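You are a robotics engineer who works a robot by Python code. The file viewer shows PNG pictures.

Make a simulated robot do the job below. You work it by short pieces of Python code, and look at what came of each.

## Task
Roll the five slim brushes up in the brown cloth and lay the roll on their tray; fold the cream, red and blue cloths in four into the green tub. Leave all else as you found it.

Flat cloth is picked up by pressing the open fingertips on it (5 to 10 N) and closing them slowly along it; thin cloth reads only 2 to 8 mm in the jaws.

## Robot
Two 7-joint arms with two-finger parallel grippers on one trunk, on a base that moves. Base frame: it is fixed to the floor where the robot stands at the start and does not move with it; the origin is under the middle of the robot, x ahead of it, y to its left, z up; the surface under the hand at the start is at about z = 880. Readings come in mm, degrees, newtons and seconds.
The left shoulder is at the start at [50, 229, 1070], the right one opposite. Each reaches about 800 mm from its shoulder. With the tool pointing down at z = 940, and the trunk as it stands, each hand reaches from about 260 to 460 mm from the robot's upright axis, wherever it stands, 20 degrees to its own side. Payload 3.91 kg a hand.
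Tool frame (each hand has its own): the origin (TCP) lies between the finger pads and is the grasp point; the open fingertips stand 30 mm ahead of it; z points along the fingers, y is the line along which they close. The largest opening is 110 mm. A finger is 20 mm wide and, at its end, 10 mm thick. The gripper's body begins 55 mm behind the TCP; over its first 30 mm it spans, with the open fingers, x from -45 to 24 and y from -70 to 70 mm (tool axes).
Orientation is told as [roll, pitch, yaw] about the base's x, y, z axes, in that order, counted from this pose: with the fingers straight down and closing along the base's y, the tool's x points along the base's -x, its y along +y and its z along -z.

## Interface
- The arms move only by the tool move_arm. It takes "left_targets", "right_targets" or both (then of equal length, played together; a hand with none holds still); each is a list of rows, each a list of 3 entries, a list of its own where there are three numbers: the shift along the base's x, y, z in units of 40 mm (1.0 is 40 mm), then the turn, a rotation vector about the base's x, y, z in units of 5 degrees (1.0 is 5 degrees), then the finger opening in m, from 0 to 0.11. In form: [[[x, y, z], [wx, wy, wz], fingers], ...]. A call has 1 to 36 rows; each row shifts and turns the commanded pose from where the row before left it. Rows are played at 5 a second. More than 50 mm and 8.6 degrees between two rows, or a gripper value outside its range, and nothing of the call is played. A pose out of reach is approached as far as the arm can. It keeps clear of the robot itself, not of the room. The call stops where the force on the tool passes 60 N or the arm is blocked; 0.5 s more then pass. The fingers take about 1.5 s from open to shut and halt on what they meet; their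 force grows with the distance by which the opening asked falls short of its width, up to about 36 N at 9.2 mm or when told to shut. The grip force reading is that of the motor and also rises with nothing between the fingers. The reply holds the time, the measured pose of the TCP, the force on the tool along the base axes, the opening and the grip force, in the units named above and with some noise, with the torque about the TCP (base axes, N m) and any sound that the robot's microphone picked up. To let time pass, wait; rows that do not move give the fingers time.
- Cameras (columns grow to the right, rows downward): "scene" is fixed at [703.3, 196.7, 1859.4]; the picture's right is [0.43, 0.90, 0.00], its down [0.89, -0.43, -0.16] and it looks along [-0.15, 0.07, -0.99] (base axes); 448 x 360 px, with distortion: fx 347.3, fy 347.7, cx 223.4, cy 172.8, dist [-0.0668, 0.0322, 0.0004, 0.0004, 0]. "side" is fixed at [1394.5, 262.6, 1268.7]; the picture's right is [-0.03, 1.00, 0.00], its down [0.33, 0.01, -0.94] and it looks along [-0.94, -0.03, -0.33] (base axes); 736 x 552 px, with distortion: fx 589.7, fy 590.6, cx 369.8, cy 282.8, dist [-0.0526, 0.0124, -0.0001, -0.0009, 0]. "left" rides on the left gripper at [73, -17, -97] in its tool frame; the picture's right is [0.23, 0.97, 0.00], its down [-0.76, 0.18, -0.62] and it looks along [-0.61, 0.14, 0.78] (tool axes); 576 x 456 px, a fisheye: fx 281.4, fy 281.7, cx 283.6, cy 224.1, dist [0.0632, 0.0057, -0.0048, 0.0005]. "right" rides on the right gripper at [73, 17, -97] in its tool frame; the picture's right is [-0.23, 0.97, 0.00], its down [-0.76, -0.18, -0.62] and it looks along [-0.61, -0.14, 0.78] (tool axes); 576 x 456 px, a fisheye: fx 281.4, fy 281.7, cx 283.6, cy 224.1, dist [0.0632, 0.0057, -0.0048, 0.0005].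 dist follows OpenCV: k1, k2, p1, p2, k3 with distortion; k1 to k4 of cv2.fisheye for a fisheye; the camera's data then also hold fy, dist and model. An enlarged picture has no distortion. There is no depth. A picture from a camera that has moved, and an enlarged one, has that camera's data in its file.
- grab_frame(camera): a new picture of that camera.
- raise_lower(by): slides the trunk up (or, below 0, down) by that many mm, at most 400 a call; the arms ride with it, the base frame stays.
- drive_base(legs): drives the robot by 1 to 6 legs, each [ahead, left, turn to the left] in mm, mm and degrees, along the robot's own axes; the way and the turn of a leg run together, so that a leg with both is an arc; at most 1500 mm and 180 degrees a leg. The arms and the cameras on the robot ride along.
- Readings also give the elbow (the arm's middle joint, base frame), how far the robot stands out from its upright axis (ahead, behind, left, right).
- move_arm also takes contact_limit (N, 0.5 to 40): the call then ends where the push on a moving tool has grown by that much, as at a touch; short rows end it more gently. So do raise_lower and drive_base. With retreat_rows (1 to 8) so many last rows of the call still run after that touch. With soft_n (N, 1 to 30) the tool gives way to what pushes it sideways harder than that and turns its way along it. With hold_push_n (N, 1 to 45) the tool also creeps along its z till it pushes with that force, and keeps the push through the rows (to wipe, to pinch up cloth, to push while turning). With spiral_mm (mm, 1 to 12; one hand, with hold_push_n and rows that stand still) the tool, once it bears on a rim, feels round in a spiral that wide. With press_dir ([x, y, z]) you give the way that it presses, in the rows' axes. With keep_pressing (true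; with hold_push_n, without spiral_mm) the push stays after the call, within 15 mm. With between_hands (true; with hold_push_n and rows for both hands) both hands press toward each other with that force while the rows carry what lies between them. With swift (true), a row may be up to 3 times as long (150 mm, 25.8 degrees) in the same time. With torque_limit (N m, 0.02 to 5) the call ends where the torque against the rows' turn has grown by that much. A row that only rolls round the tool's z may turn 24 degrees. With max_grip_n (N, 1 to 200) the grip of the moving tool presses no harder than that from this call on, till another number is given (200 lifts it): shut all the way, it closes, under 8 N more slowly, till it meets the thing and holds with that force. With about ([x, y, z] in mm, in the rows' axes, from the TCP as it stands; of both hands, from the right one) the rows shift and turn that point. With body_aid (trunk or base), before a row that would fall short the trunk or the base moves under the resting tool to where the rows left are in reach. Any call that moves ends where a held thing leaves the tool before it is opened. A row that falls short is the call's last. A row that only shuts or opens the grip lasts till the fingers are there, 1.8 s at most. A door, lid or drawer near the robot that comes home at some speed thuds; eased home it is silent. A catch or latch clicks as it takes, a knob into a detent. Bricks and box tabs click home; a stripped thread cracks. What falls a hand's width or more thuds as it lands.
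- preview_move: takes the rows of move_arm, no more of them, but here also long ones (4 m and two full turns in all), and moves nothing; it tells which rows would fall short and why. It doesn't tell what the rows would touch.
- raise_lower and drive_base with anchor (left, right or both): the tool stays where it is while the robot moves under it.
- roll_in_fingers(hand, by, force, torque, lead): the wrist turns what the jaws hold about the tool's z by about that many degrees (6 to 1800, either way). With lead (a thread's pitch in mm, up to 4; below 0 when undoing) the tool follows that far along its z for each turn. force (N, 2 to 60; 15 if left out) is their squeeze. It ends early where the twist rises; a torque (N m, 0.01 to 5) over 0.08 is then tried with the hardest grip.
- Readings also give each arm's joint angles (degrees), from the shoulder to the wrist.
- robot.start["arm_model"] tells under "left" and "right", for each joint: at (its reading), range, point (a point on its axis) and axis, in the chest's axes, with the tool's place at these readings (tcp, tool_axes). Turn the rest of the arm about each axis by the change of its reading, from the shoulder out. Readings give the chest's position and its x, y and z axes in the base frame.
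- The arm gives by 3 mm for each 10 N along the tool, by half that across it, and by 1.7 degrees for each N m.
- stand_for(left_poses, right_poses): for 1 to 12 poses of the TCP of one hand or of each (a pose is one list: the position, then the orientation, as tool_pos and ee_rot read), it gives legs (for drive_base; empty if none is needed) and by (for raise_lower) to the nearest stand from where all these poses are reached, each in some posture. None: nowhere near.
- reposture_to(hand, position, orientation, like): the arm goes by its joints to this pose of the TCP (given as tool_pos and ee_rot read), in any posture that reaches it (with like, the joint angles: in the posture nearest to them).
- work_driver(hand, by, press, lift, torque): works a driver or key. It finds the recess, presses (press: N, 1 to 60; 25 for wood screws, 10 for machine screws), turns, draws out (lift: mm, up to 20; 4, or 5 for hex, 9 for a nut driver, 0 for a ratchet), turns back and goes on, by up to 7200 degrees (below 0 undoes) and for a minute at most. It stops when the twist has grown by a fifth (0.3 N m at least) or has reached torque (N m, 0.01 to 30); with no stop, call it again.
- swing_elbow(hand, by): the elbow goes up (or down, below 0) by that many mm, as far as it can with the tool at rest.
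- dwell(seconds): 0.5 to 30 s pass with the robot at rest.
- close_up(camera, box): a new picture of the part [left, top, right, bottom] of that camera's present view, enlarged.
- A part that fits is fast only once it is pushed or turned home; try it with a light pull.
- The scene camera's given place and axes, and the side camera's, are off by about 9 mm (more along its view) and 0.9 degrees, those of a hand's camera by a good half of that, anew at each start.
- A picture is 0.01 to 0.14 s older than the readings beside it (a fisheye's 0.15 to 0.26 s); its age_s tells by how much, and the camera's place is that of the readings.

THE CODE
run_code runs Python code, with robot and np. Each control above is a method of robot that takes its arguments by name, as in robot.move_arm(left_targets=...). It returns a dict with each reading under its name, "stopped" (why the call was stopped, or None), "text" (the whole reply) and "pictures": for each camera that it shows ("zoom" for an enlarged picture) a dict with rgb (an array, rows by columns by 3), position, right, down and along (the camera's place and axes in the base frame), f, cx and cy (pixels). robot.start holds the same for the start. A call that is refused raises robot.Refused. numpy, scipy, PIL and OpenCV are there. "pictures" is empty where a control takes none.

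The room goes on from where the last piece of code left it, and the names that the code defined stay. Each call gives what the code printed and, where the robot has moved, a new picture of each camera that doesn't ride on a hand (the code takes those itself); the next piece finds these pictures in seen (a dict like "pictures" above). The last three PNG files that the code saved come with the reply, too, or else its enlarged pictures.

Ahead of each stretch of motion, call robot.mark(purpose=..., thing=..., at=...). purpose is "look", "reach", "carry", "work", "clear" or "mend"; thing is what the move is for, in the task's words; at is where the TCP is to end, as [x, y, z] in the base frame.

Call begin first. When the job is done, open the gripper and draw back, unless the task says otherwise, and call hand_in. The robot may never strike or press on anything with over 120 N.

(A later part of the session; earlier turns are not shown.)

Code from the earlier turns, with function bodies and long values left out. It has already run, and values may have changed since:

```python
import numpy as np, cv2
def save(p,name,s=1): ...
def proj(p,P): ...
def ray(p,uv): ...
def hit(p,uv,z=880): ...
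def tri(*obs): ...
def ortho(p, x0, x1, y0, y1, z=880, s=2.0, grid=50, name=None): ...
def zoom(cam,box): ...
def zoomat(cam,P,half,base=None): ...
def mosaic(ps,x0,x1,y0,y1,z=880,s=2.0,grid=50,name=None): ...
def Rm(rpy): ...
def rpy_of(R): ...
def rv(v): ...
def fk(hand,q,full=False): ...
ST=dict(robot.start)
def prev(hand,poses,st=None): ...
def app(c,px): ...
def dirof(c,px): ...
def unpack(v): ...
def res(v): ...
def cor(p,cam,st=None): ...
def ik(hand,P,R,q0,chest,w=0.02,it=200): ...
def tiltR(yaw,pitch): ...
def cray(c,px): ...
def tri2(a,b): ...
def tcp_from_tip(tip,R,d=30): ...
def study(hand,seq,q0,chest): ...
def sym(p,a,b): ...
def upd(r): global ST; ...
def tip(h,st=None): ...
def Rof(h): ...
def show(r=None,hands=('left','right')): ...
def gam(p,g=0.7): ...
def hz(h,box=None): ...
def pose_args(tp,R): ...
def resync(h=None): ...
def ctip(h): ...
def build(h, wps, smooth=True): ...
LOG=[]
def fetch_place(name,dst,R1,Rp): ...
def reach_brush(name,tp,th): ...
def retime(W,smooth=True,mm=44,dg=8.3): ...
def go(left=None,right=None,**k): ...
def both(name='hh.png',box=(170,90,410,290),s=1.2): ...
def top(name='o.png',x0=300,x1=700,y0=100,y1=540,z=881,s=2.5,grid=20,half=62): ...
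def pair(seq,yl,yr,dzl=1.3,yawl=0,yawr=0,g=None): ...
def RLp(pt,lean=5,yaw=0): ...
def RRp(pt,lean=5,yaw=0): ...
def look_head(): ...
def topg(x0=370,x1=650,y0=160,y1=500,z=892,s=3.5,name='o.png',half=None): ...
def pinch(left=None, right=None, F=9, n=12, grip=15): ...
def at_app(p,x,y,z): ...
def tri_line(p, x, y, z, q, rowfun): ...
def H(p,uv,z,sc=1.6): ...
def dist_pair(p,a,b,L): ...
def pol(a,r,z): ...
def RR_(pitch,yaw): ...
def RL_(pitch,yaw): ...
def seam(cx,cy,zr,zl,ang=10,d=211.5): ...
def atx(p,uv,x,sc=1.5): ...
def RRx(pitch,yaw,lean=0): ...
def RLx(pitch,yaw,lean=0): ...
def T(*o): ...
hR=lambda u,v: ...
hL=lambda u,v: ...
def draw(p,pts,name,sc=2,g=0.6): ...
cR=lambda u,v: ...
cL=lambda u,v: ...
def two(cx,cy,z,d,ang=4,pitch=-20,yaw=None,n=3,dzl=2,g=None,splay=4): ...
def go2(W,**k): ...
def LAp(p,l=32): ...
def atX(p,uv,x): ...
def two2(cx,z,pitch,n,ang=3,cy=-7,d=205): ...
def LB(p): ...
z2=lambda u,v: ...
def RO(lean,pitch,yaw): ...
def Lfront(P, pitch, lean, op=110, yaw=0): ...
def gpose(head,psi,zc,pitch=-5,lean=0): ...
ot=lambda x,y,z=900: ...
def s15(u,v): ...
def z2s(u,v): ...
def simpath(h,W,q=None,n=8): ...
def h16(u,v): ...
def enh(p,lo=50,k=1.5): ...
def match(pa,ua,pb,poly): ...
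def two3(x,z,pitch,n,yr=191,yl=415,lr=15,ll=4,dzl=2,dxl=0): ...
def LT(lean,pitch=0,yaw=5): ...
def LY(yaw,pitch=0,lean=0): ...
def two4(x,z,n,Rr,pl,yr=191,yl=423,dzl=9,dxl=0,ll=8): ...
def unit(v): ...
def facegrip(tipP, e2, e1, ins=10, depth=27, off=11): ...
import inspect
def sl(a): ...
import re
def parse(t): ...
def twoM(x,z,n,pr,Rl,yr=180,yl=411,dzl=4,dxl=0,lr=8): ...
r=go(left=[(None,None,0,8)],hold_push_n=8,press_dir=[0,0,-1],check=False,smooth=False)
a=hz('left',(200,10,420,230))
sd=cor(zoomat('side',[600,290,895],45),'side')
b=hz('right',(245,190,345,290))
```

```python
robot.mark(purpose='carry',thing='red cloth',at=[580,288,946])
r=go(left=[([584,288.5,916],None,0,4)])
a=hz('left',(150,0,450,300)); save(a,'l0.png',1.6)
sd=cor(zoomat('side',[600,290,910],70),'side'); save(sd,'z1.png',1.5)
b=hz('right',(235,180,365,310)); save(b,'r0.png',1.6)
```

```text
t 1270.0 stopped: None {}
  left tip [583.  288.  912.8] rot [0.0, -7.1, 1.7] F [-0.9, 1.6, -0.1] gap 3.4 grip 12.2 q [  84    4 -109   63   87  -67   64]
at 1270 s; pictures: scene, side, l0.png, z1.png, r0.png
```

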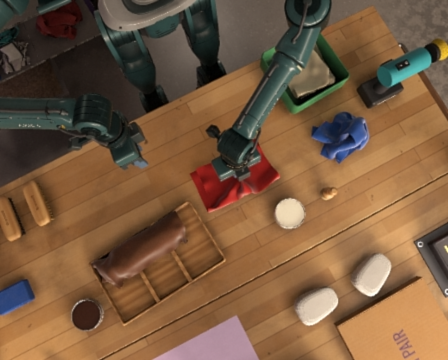

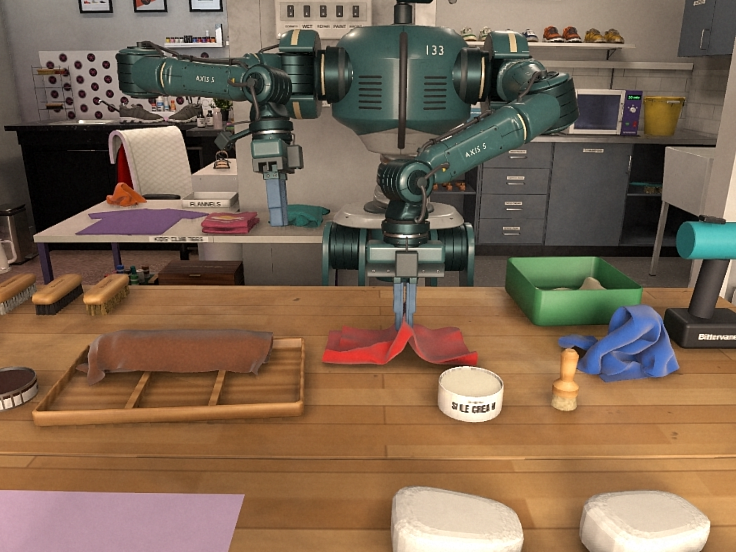

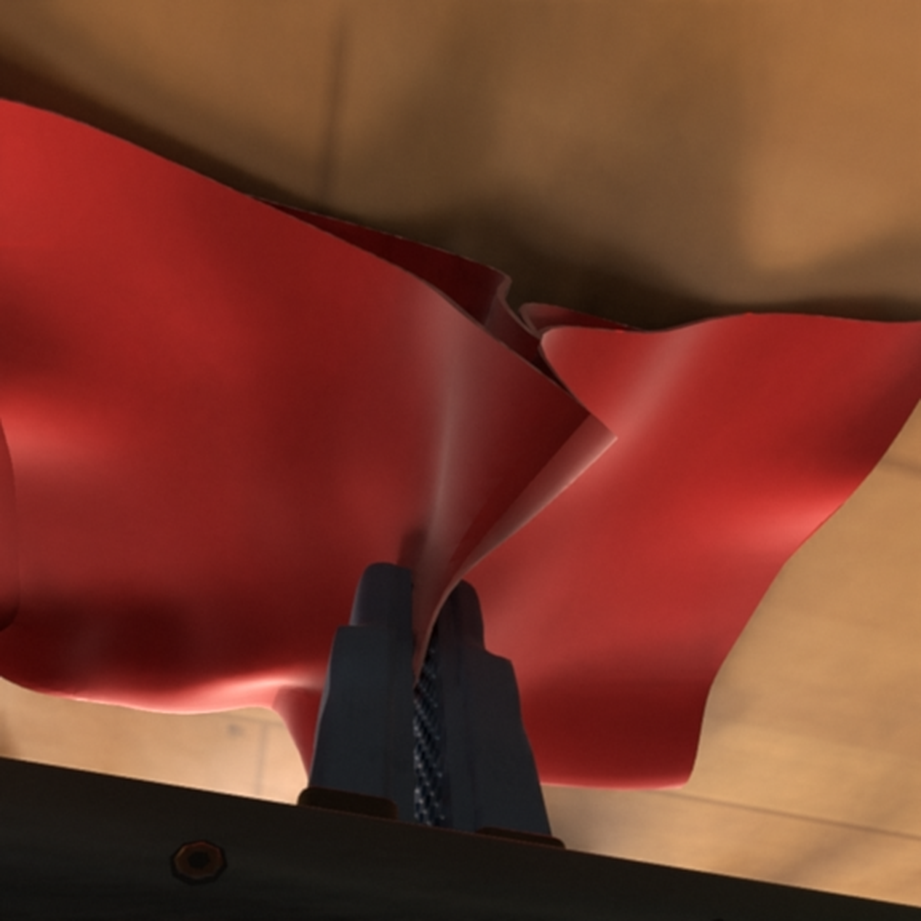

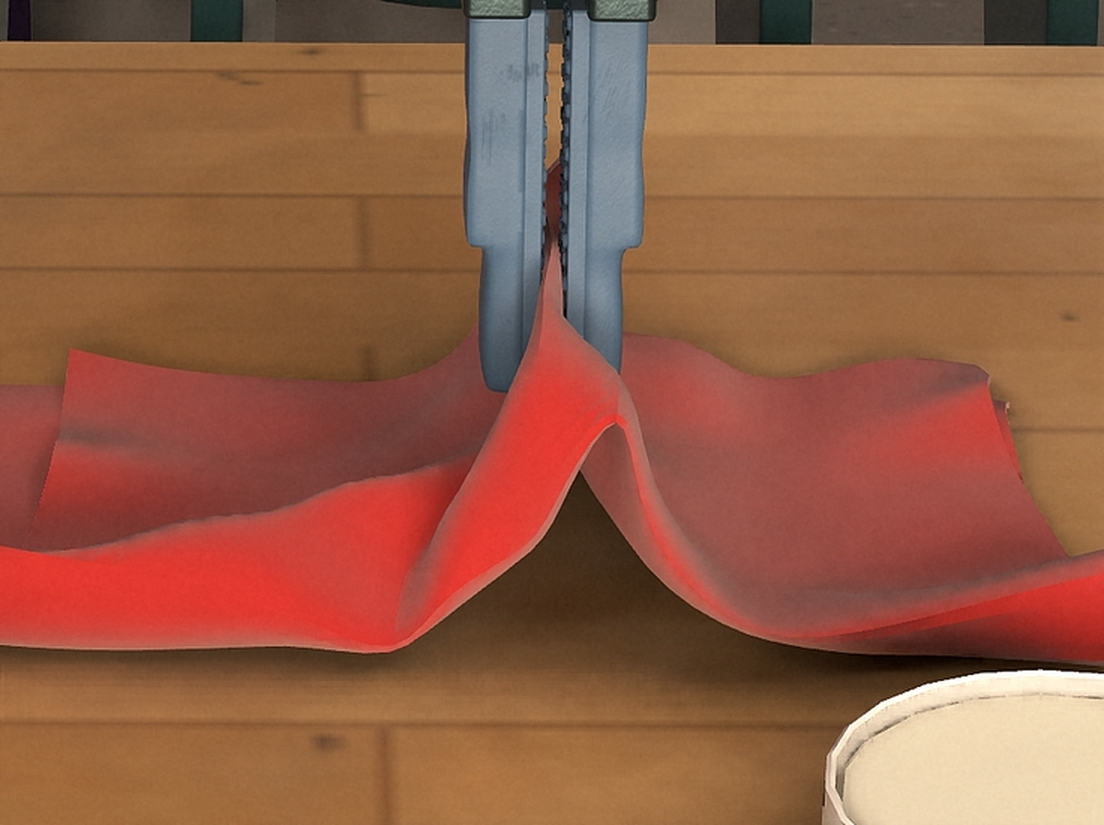

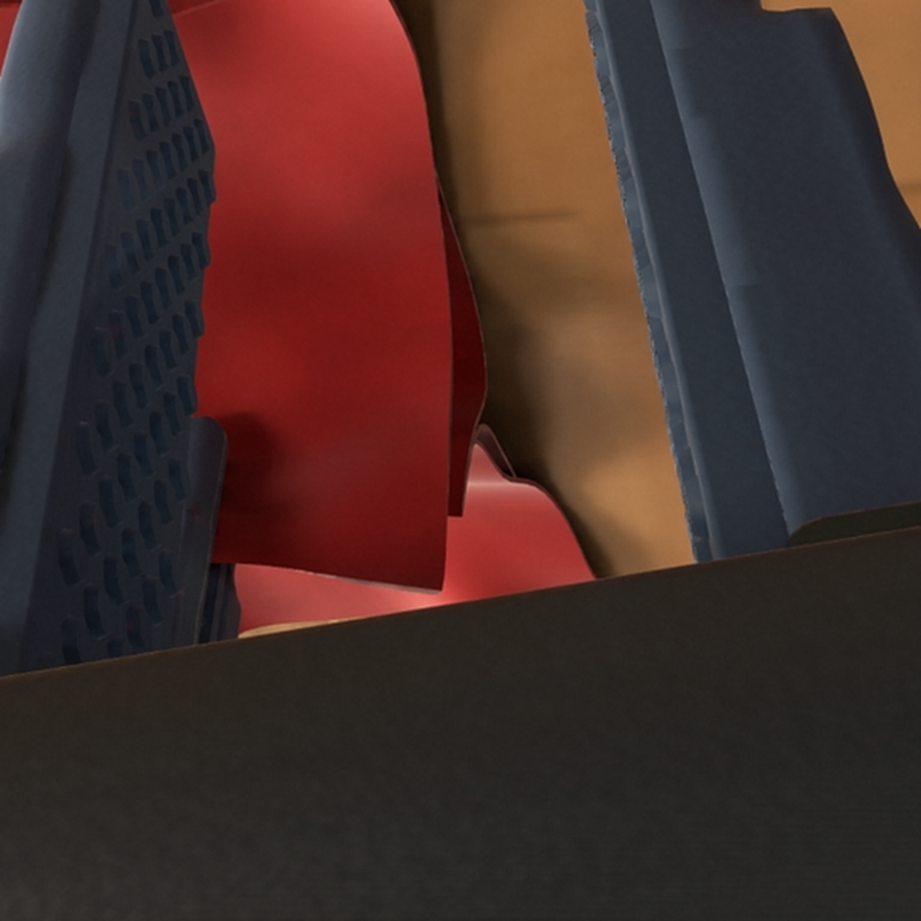

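```python
print(T((a,h16(617,437)),(b,h16(440,590))))
Pa=T((a,h16(617,437)),(b,h16(440,590)))[0]
dd=ray(b,h16(458,517)); 
for y in (Pa[1]-8,Pa[1]-4,Pa[1]): print(np.round(b['position']+dd*(y-b['position'][1])/dd[1]))
r=go(left=[([578,291,965],RR_(-5,3),0,5)])
a=hz('left',(130,0,470,340)); save(a,'l0.png',1.6)
sd=cor(zoomat('side',[600,290,930],80),'side'); save(sd,'z1.png',1.5)
b=hz('right',(235,180,375,320)); save(b,'r0.png',1.6)
```

```text
(array([524. , 303.9, 937.6]), [4.1, 4.1])
[516. 296. 925.]
[518. 300. 922.]
[519. 304. 919.]
t 1271.6 stopped: None {}
  left tip [577.4 290.5 961.4] rot [0.0, -4.4, 3.0] F [-0.4, 1.4, 0.0] gap 3.4 grip 11.7 q [  89    6 -107   66   92  -72   64]
at 1272 s; pictures: scene, side, l0.png, z1.png, r0.png
```

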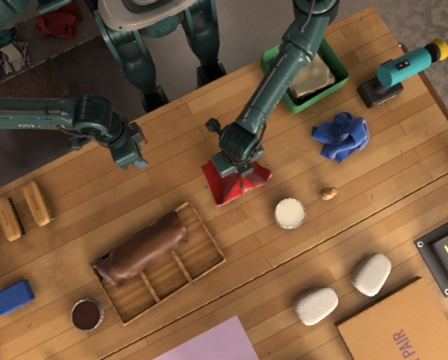

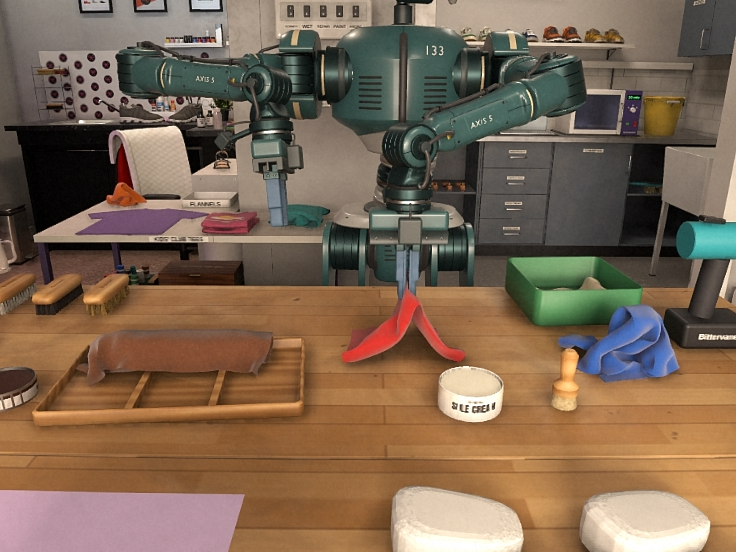

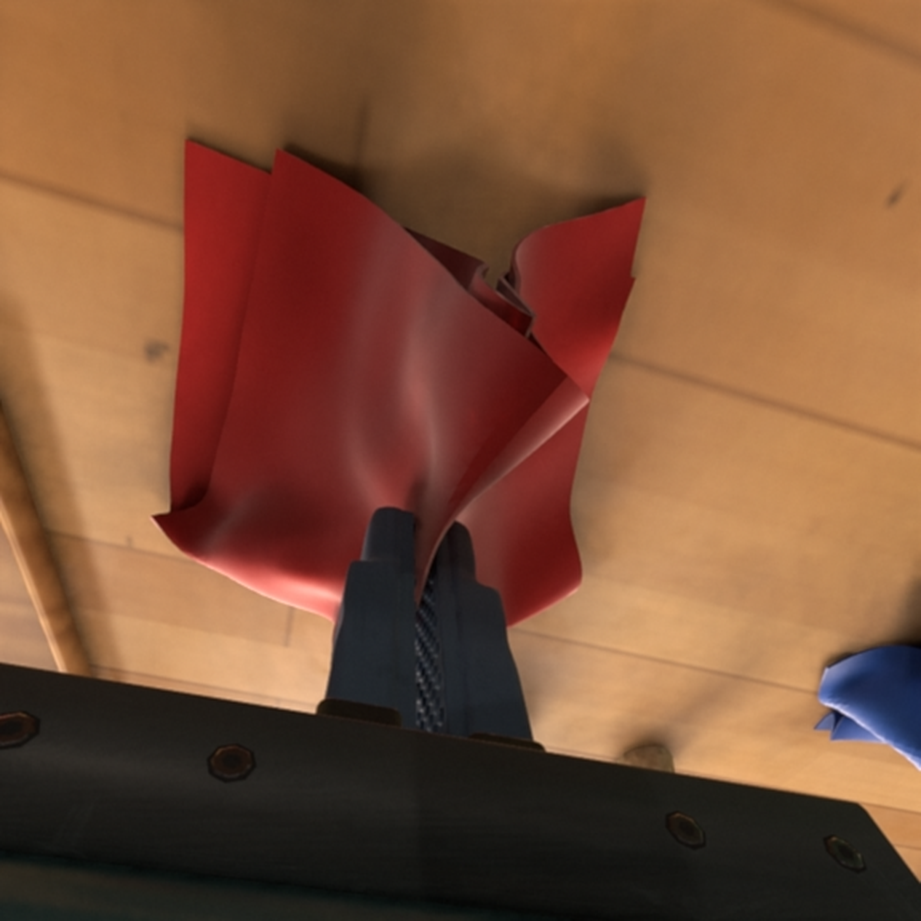

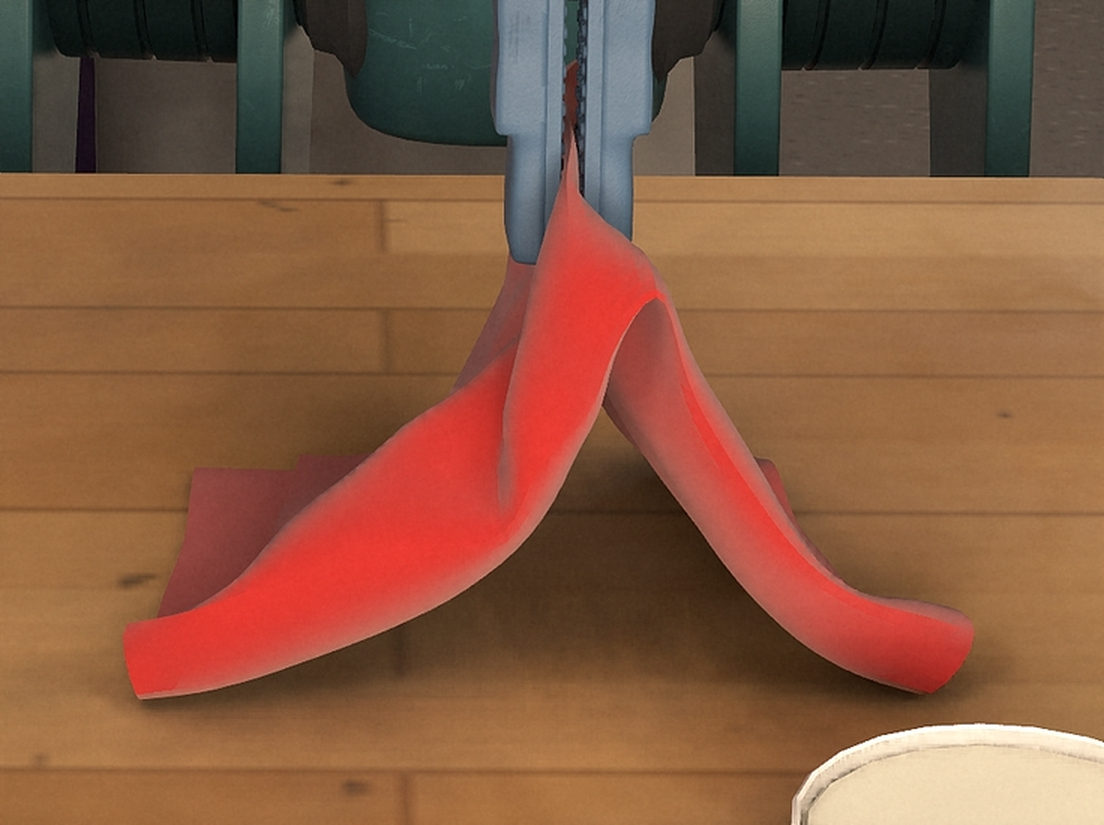

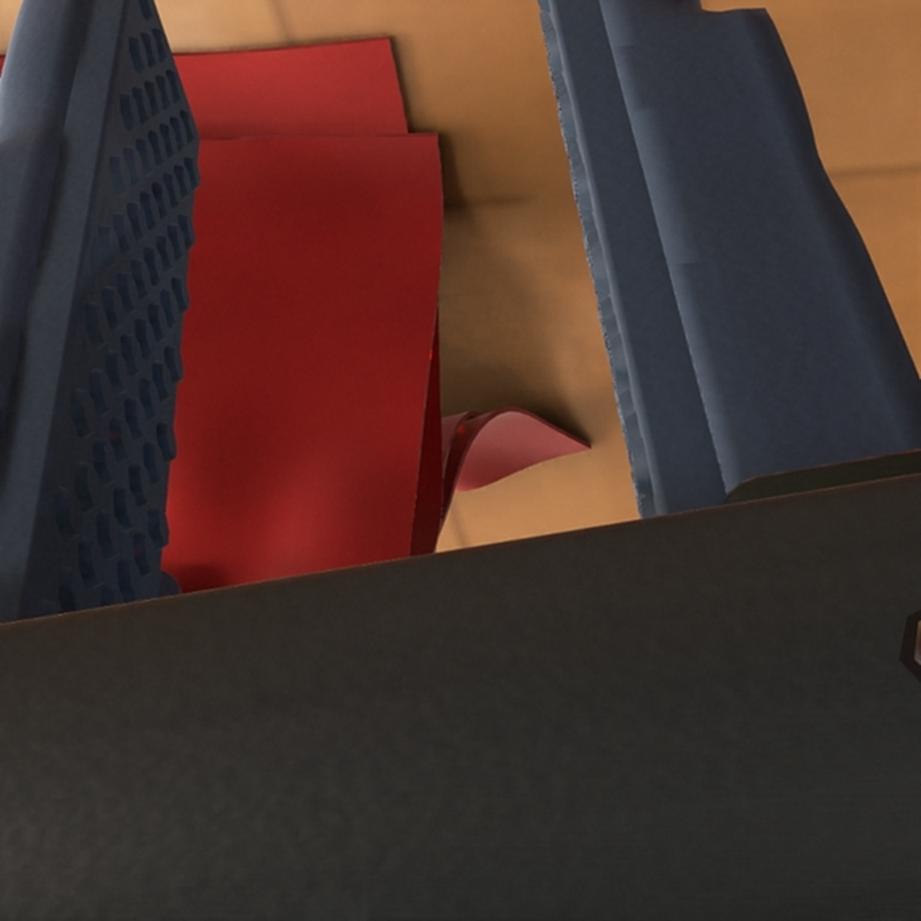

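```python
WL=[([565,305,1035],RR_(-3,4)),([500,420,1100],RR_(0,5)),([410,620,1105],LT(0)),([385,738,1085],LT(0)),([385,738,1060],LT(-5)),([391,668,1024],LT(-15)),([396,612,984],LT(-28)),([399,576,952],LT(-35)),([401,553,930],LT(-32)),([402,543,913],LT(-26))]
simpath('left',WL)
pT=topg(280,520,470,710,900,3.6)
```

```text
[ 565  305 1035] [ 90.  11. -93.  73.  88. -86.  66.] 0.0 0.0 elbow [ 394.  559. 1269.]
[ 500  420 1100] [102.  35. -96.  99.  99. -89.  68.] 0.0 0.0 elbow [ 347.  679. 1322.]
[ 410  620 1105] [100.  75. -91. 119.  97. -97.  49.] 0.0 0.0 elbow [ 182.  812. 1288.]
[ 385  738 1085] [ 78.  91. -72. 112.  93. -96.  26.] 0.0 0.0 elbow [ 100.  828. 1274.]
[ 385  738 1060] [ 61.  90. -60. 115.  86. -94.  30.] 0.0 0.0 elbow [ 106.  827. 1271.]
[ 391  668 1024] [ 78.  77. -83. 123.  75. -99.  51.] 0.0 0.0 elbow [ 175.  814. 1254.]
[396 612 984] [  90.   56. -109.  122.   71. -101.   72.] 0.0 0.0 elbow [ 273.  765. 1265.]
[399 576 952] [  90.   42. -117.  116.   72. -100.   82.] 0.0 0.0 elbow [ 330.  710. 1260.]
[401 553 930] [  85.   39. -115.  113.   71.  -98.   84.] 0.0 0.0 elbow [ 336.  699. 1242.]
[402 543 913] [  80.   42. -110.  113.   68.  -95.   81.] 0.0 0.0 elbow [ 323.  712. 1222.]
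at 1272 s; pictures: o.png
```

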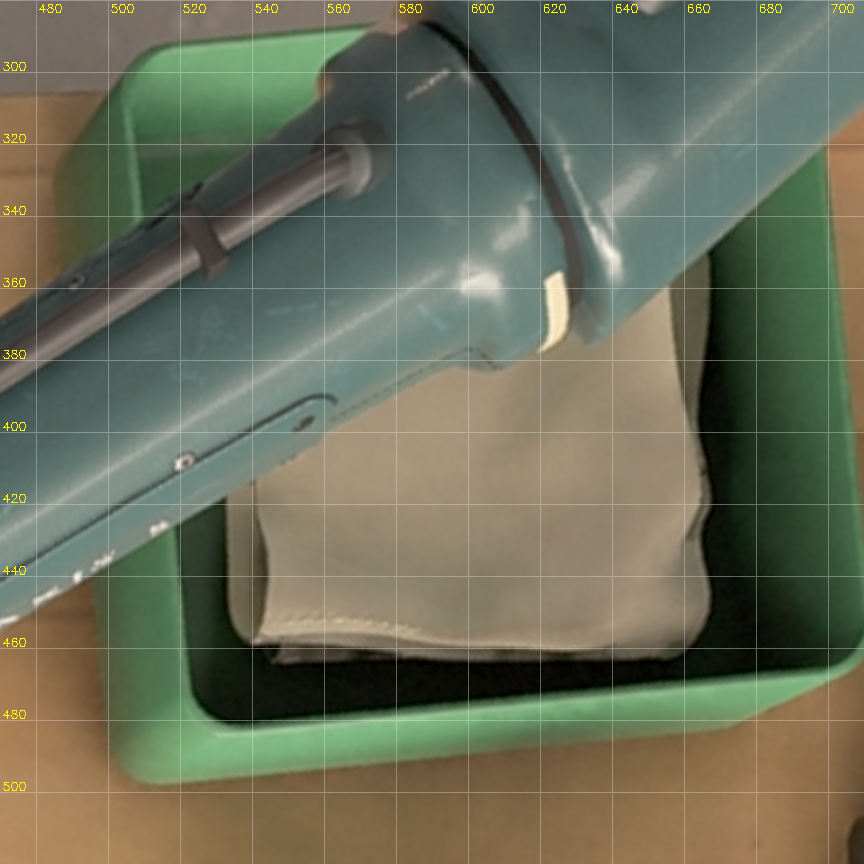

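```python
robot.mark(purpose='carry',thing='red cloth',at=[386,738,1100])
r=go(left=[([565,305,1035],RR_(-3,4),0,5),([500,420,1100],RR_(0,5),0,6),([412,620,1105],LT(0),0,7),([386,736,1078],LT(-3),0,6)])
a=hz('left',(130,0,470,340)); save(a,'l0.png',1.6)
sd=cor(zoomat('side',[400,660,1000],110),'side'); save(sd,'z1.png',1.5)
pT=topg(280,520,470,830,920,2.6)
```

```text
t 1276.7 stopped: None {}
  left tip [ 384.9  735.7 1074.1] rot [2.9, 0.5, 5.1] F [-0.4, 1.8, 0.0] gap 3.4 grip 11.6 q [ 106   90 -101  114   89  -96   29]
at 1278 s; pictures: scene, side, l0.png, z1.png, o.png
```

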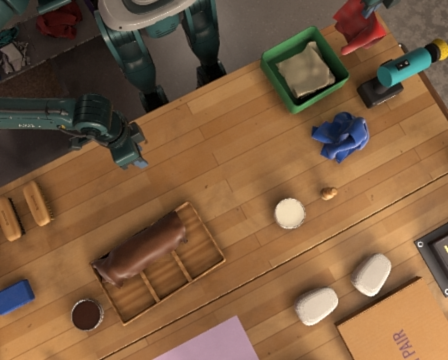

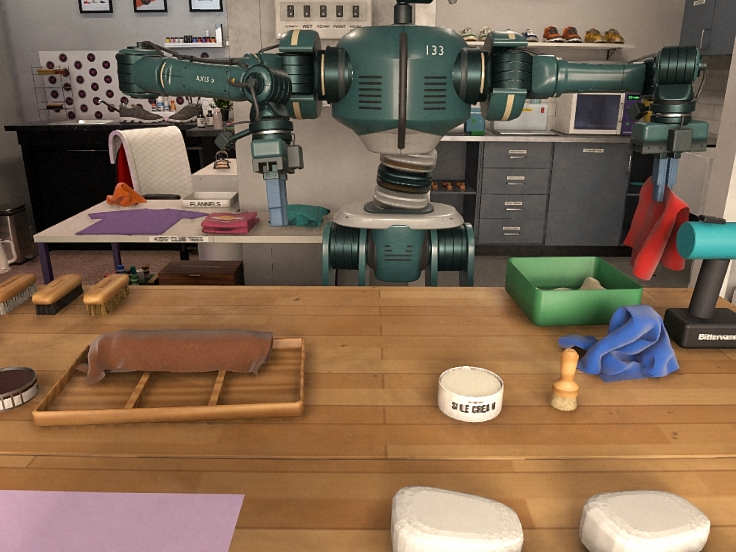

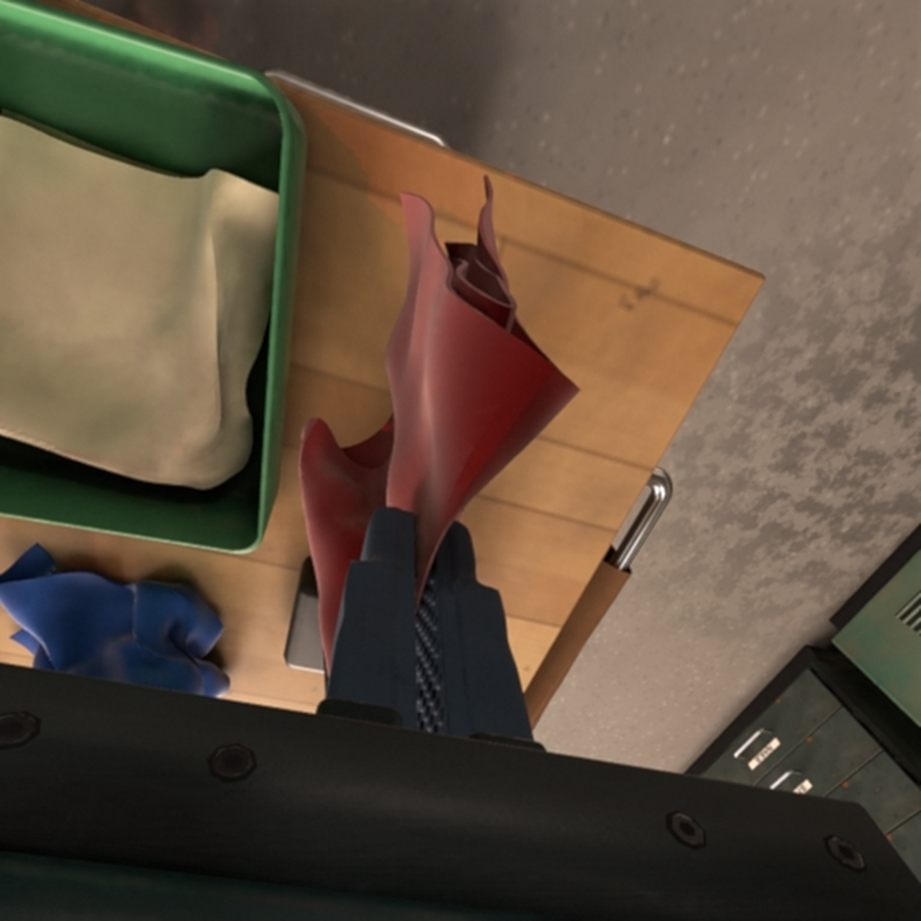

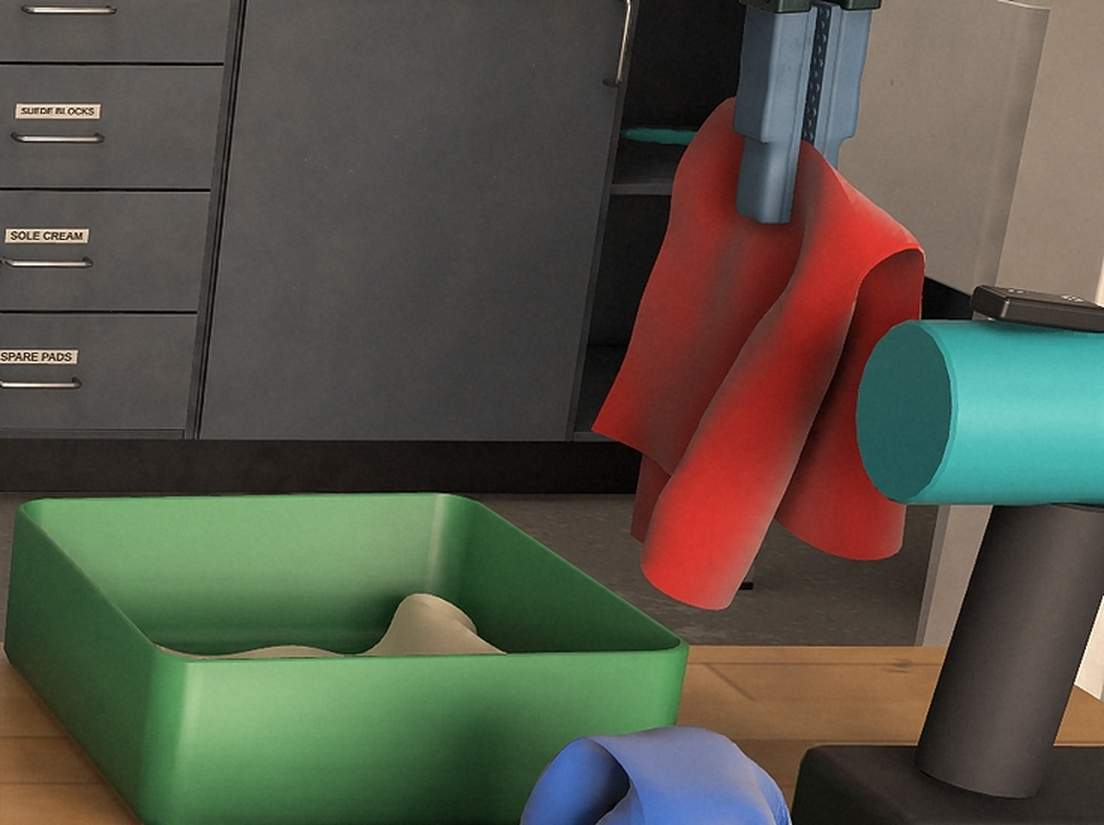

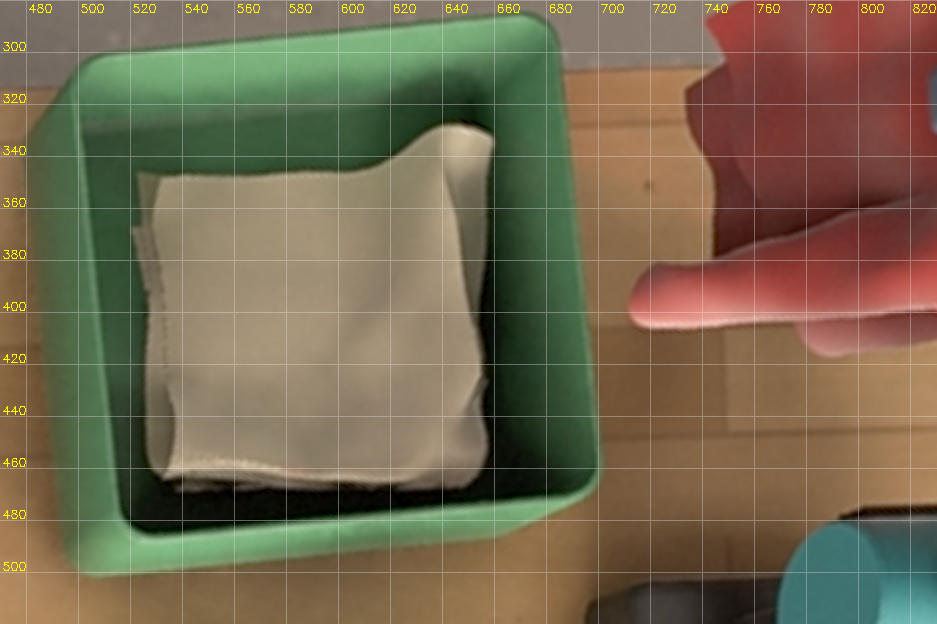

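```python
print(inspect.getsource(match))
def pt(y,x,z=920): return proj(pT,[x,y,z])
print('leg far end',T((sd,s15(690,606)),(pT,pt(716,398))))
print('near top corner',T((sd,s15(592,430)),(a,h16(401,193))))
print('lower corner',T((sd,s15(634,540)),(a,h16(446,243))))
print('lower corner',T((sd,s15(634,540)),(pT,pt(734,316))))
print('cream peak',T((sd,s15(420,596)),(pT,pt(642,331))))
print('rim',T((sd,s15(686,645)),(pT,pt(699,462))))
```

```text
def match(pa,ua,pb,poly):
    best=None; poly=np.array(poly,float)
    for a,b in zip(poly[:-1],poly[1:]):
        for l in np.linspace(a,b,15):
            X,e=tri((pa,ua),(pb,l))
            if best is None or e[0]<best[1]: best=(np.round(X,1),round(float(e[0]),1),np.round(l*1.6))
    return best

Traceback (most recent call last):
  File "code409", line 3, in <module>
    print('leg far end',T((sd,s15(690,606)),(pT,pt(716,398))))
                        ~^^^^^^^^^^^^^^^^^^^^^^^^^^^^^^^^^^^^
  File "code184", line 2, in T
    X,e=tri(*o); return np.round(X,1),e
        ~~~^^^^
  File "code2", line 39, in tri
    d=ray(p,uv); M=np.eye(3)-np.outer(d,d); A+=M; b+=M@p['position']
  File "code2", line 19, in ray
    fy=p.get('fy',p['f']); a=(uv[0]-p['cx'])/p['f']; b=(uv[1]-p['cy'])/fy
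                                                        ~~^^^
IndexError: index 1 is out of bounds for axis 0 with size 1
at 1278 s; pictures: none, as the robot has not moved
```

```python
def gpt(p,x,y,z): return np.array(proj(p,[x,y,z])).reshape(-1)
print('leg far end',T((sd,s15(690,606)),(pT,gpt(pT,398,716,920))))
print('near top corner',T((sd,s15(592,430)),(a,h16(401,193))))
print('lower corner',T((sd,s15(634,540)),(a,h16(446,243))))
print('lower corner',T((sd,s15(634,540)),(pT,gpt(pT,316,734,920))))
print('cream peak',T((sd,s15(420,596)),(pT,gpt(pT,331,642,920))))
print('rim',T((sd,s15(686,645)),(pT,gpt(pT,462,699,920))))
```

```text
leg far end (array([403. , 712.4, 933.8]), [3.8, 3.8])
near top corner (array([313.6, 711.2, 975.3]), [2.7, 2.7])
lower corner (array([321.4, 732.8, 933.8]), [4.6, 4.6])
lower corner (array([321.8, 726.8, 933.7]), [0.8, 0.8])
cream peak (array([327.7, 646.3, 911.7]), [0.3, 0.3])
rim (array([468. , 686.9, 943.1]), [0.5, 0.5])
at 1278 s; pictures: none, as the robot has not moved
```

```python
a=hz('left',(270,50,360,160)); save(a,'l0.png',1.6)
sd=cor(zoomat('side',[360,730,1000],55),'side'); save(sd,'z1.png',1.5)
pS=cor(zoomat('scene',[360,730,1000],36),'scene'); save(pS,'o.png',2)
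```

```text
at 1278 s; pictures: l0.png, z1.png, o.png
```

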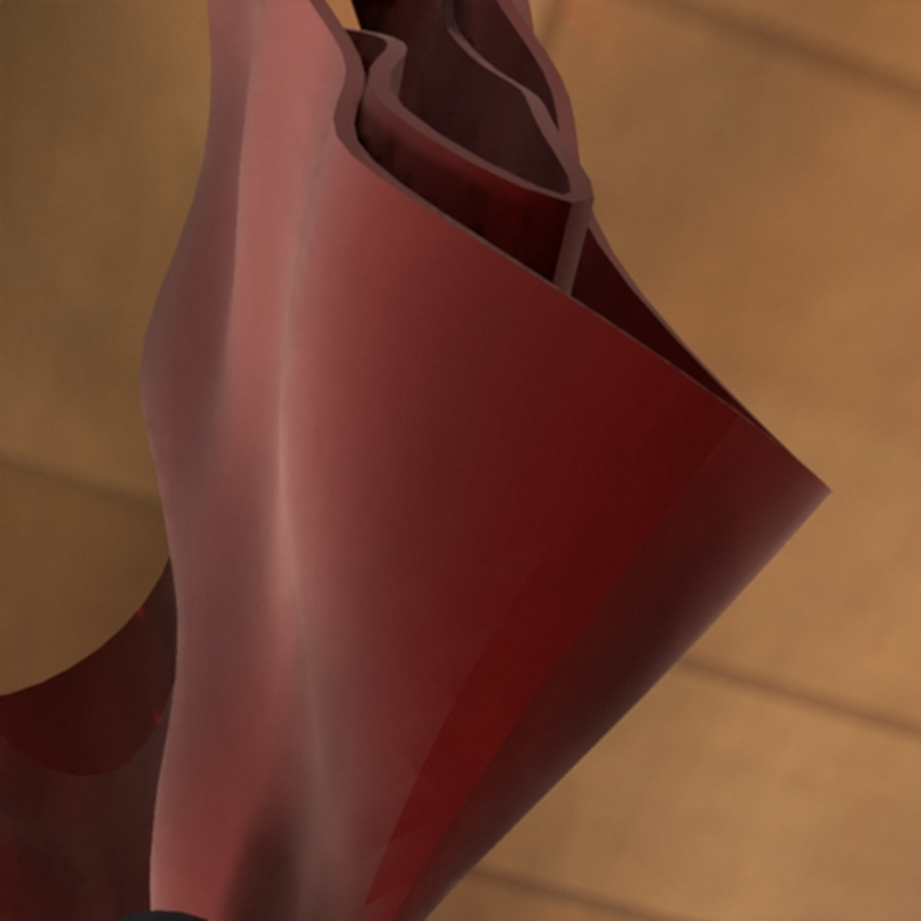

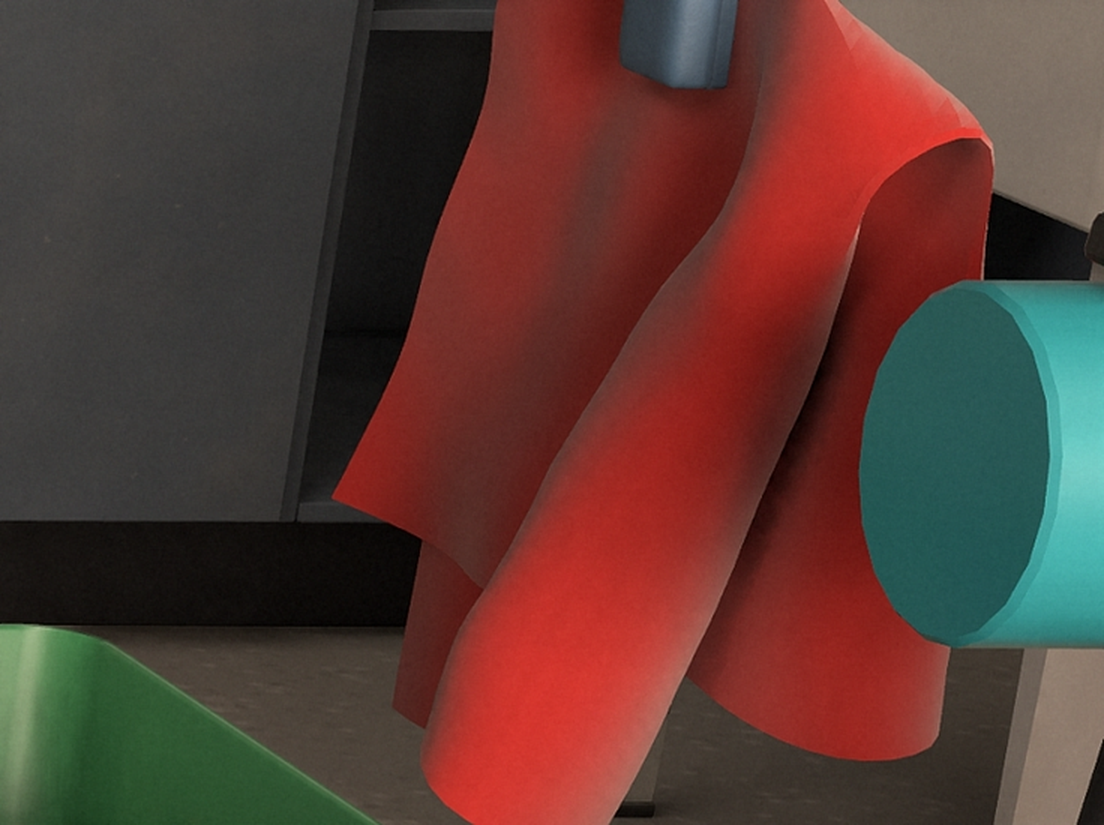

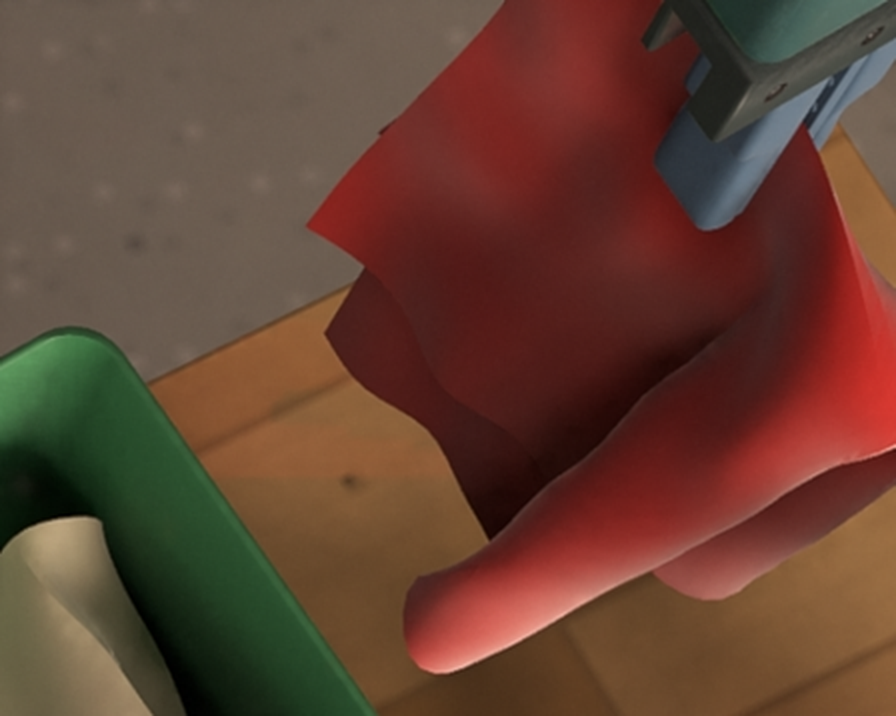

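```python
c1=T((sd,s15(333,497)),(pS,z2s(307,227))); c2=T((sd,s15(393,708)),(pS,z2s(325,334))); print(c1,c2,tip('left'))
for c in (c1,c2): print(np.linalg.norm(c[0]-tip('left')))
print('far end',T((sd,s15(520,850)),(pS,z2s(425,655))))
for uv in [(590,200),(830,490)]:
    print(uv,[atX(a,h16(*uv),x) for x in (310,315,320,325,330)])
print(a['position'])
```

```text
(array([312.9, 708.7, 975.8]), [0.2, 0.2]) (array([321.8, 722.8, 935.9]), [0.3, 0.3]) [ 384.9  735.7 1074.1]
124.83477106649396
152.50733563893093
far end (array([404.9, 710.2, 934.3]), [3.6, 3.6])
(590, 200) [array([ 310.,  666., 1360.]), array([ 315.,  686., 1276.]), array([ 320.,  707., 1192.]), array([ 325.,  728., 1108.]), array([ 330.,  749., 1024.])]
(830, 490) [array([ 310.,  676., 1271.]), array([ 315.,  691., 1234.]), array([ 320.,  706., 1197.]), array([ 325.,  722., 1161.]), array([ 330.,  737., 1124.])]
[ 319.4  704.6 1201.8]
at 1278 s; pictures: none, as the robot has not moved
```

```python
WL=[([398,680,1120],rv([0,0,-10])@LT(0)),([450,520,1150],RLx(0,45,3)),([500,385,1160],RLx(0,0,10))]
WR=[([480,130,1085],RRx(-8,0,25)),([495,200,1135],RRx(-3,0,58)),([500,255,1165],RRx(0,0,80))]
simpath('left',WL); simpath('right',WR)
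robot.mark(purpose='mend',thing='red cloth',at=[500,390,1190])
r=go(left=[(P,R,0,n) for (P,R),n in zip(WL,(4,7,7))],right=[(P,R,g,n) for (P,R),g,n in zip(WR,(38,46,50),(4,7,7))])
robot.dwell(seconds=1.0)
sd=cor(zoomat('side',[500,350,1120],90),'side'); save(sd,'z1.png',1.5)
pS=cor(zoomat('scene',[500,350,1150],45),'scene'); save(pS,'o.png',2)
a,b=both(box=(150,40,430,320))
```

```text
[ 398  680 1120] [  90.   83.  -77.  116.   96. -102.   28.] 0.0 0.0 elbow [ 141.  823. 1276.]
[ 450  520 1150] [109.  57. -94. 113. 103. -94.  12.] 0.0 0.0 elbow [ 263.  766. 1329.]
[ 500  385 1160] [104.  35. -89.  96. 107. -88. -27.] 0.0 0.0 elbow [ 345.  677. 1335.]
[ 480  130 1085] [ 79.  58. -75. 114.  96. -73. -38.] 0.0 0.0 elbow [ 264. -194. 1243.]
[ 495  200 1135] [ 54.  49. -45. 104. 111. -68. -50.] 0.0 0.0 elbow [ 267. -165. 1155.]
[ 500  255 1165] [ 36.  28. -23. 101. 108. -71. -52.] 0.0 0.0 elbow [ 265.  -82. 1060.]
t 1282.3 stopped: None {}
  left tip [ 498.4  384.1 1156.1] rot [-0.2, -9.8, -89.8] F [-0.9, 2.1, -0.1] gap 3.4 grip 12.0 q [104  35 -90  97 107 -87 -27]
  right tip [ 499.6  254.7 1164.8] rot [0.4, -80.1, 89.8] F [0.4, 0.0, 0.4] gap 49.6 grip 0.0 q [ 63  50 -67 100 145 -46 -73]
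at 1284 s; pictures: scene, side, z1.png, o.png, hh.png
```

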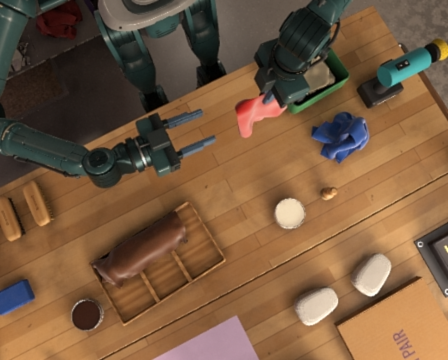

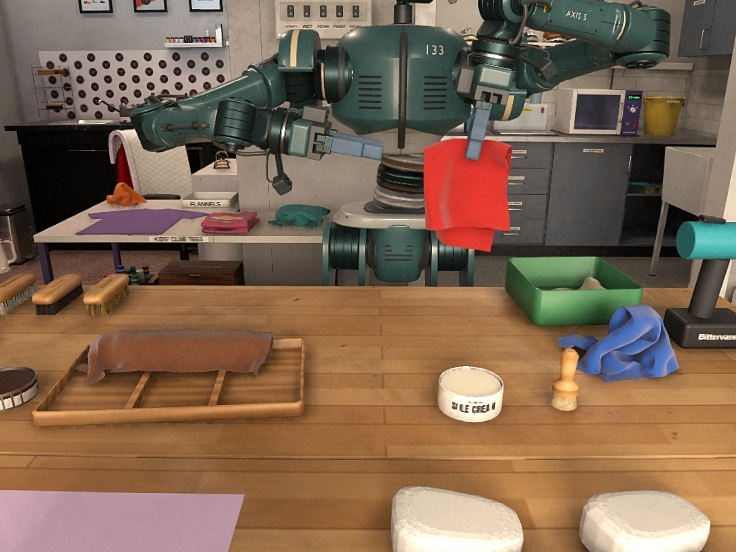

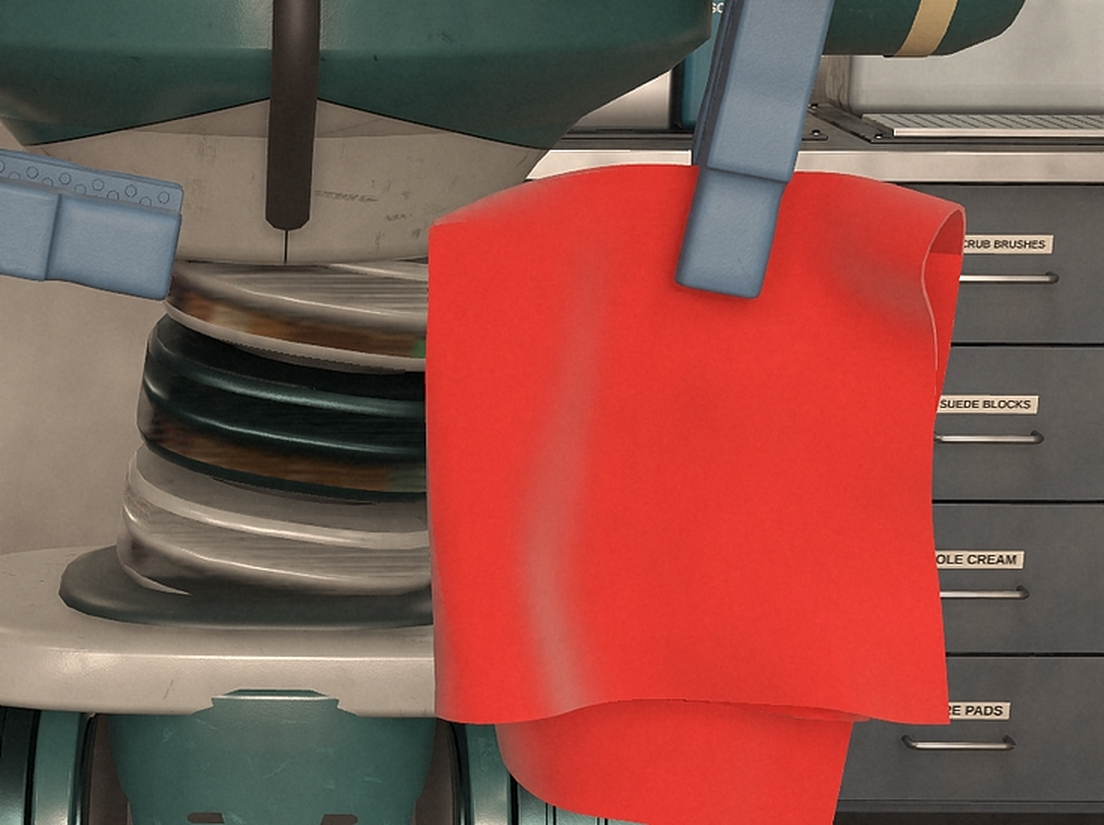

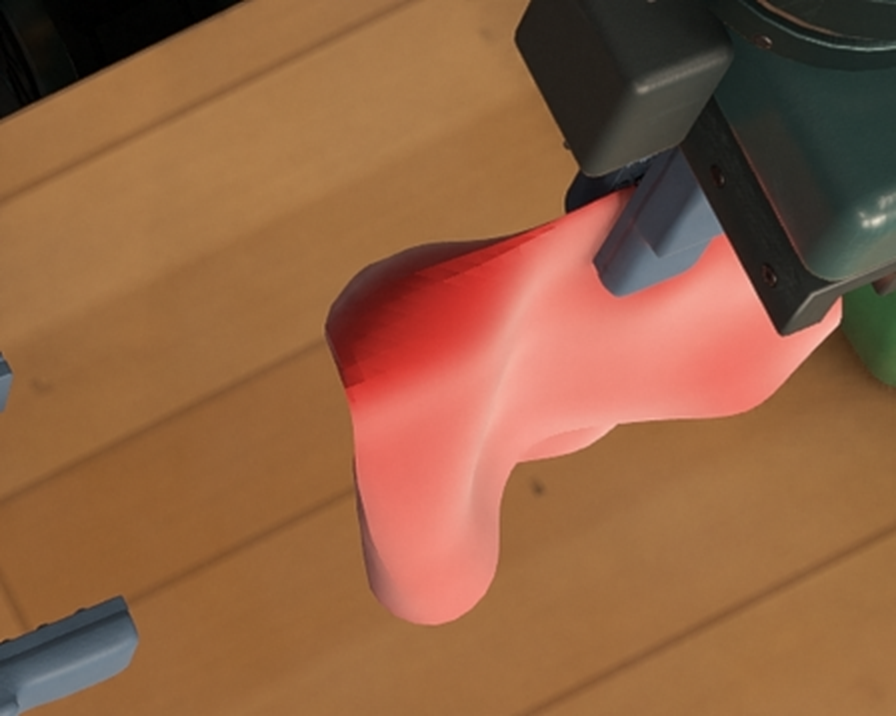

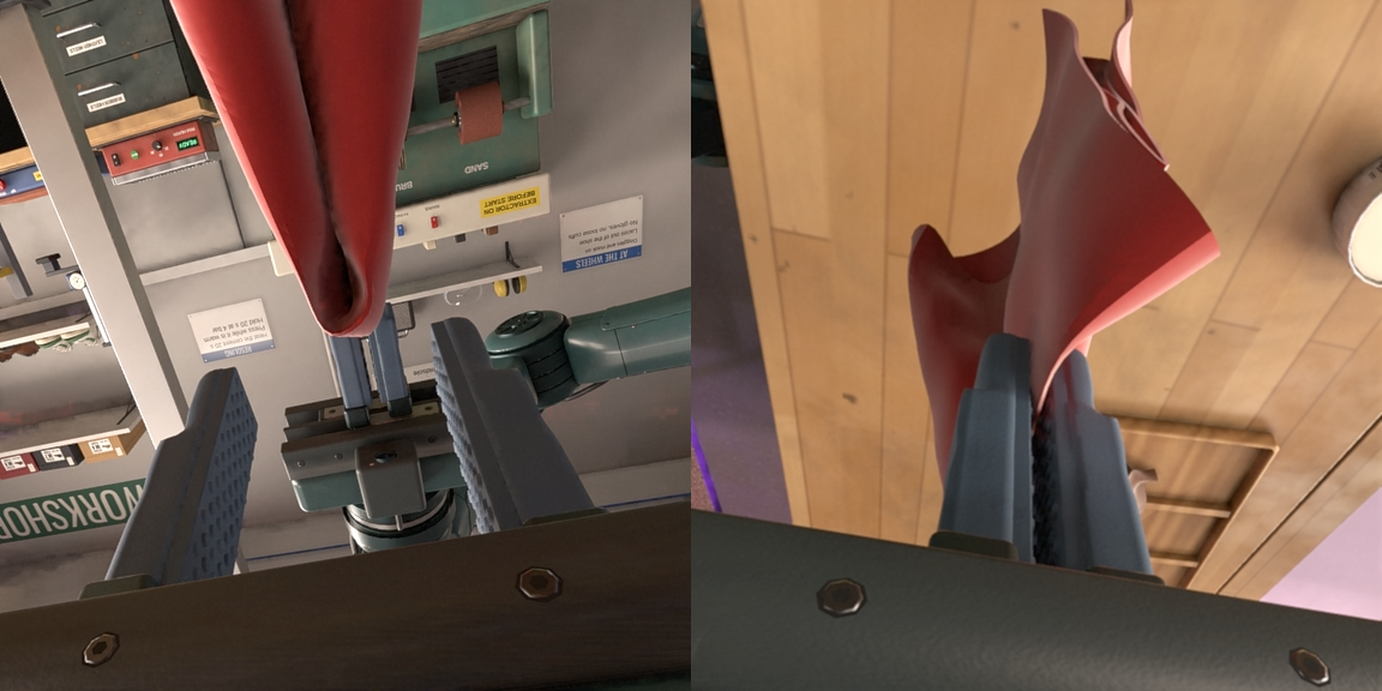

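```python
sd=cor(zoomat('side',[500,375,1095],72),'side'); save(sd,'z1.png',1.5)
a=hz('right',(130,0,400,270)); save(a,'r0.png',1.6)
b=hz('left',(250,10,390,190)); save(b,'l0.png',1.6)
```

```text
at 1284 s; pictures: z1.png, r0.png, l0.png
```

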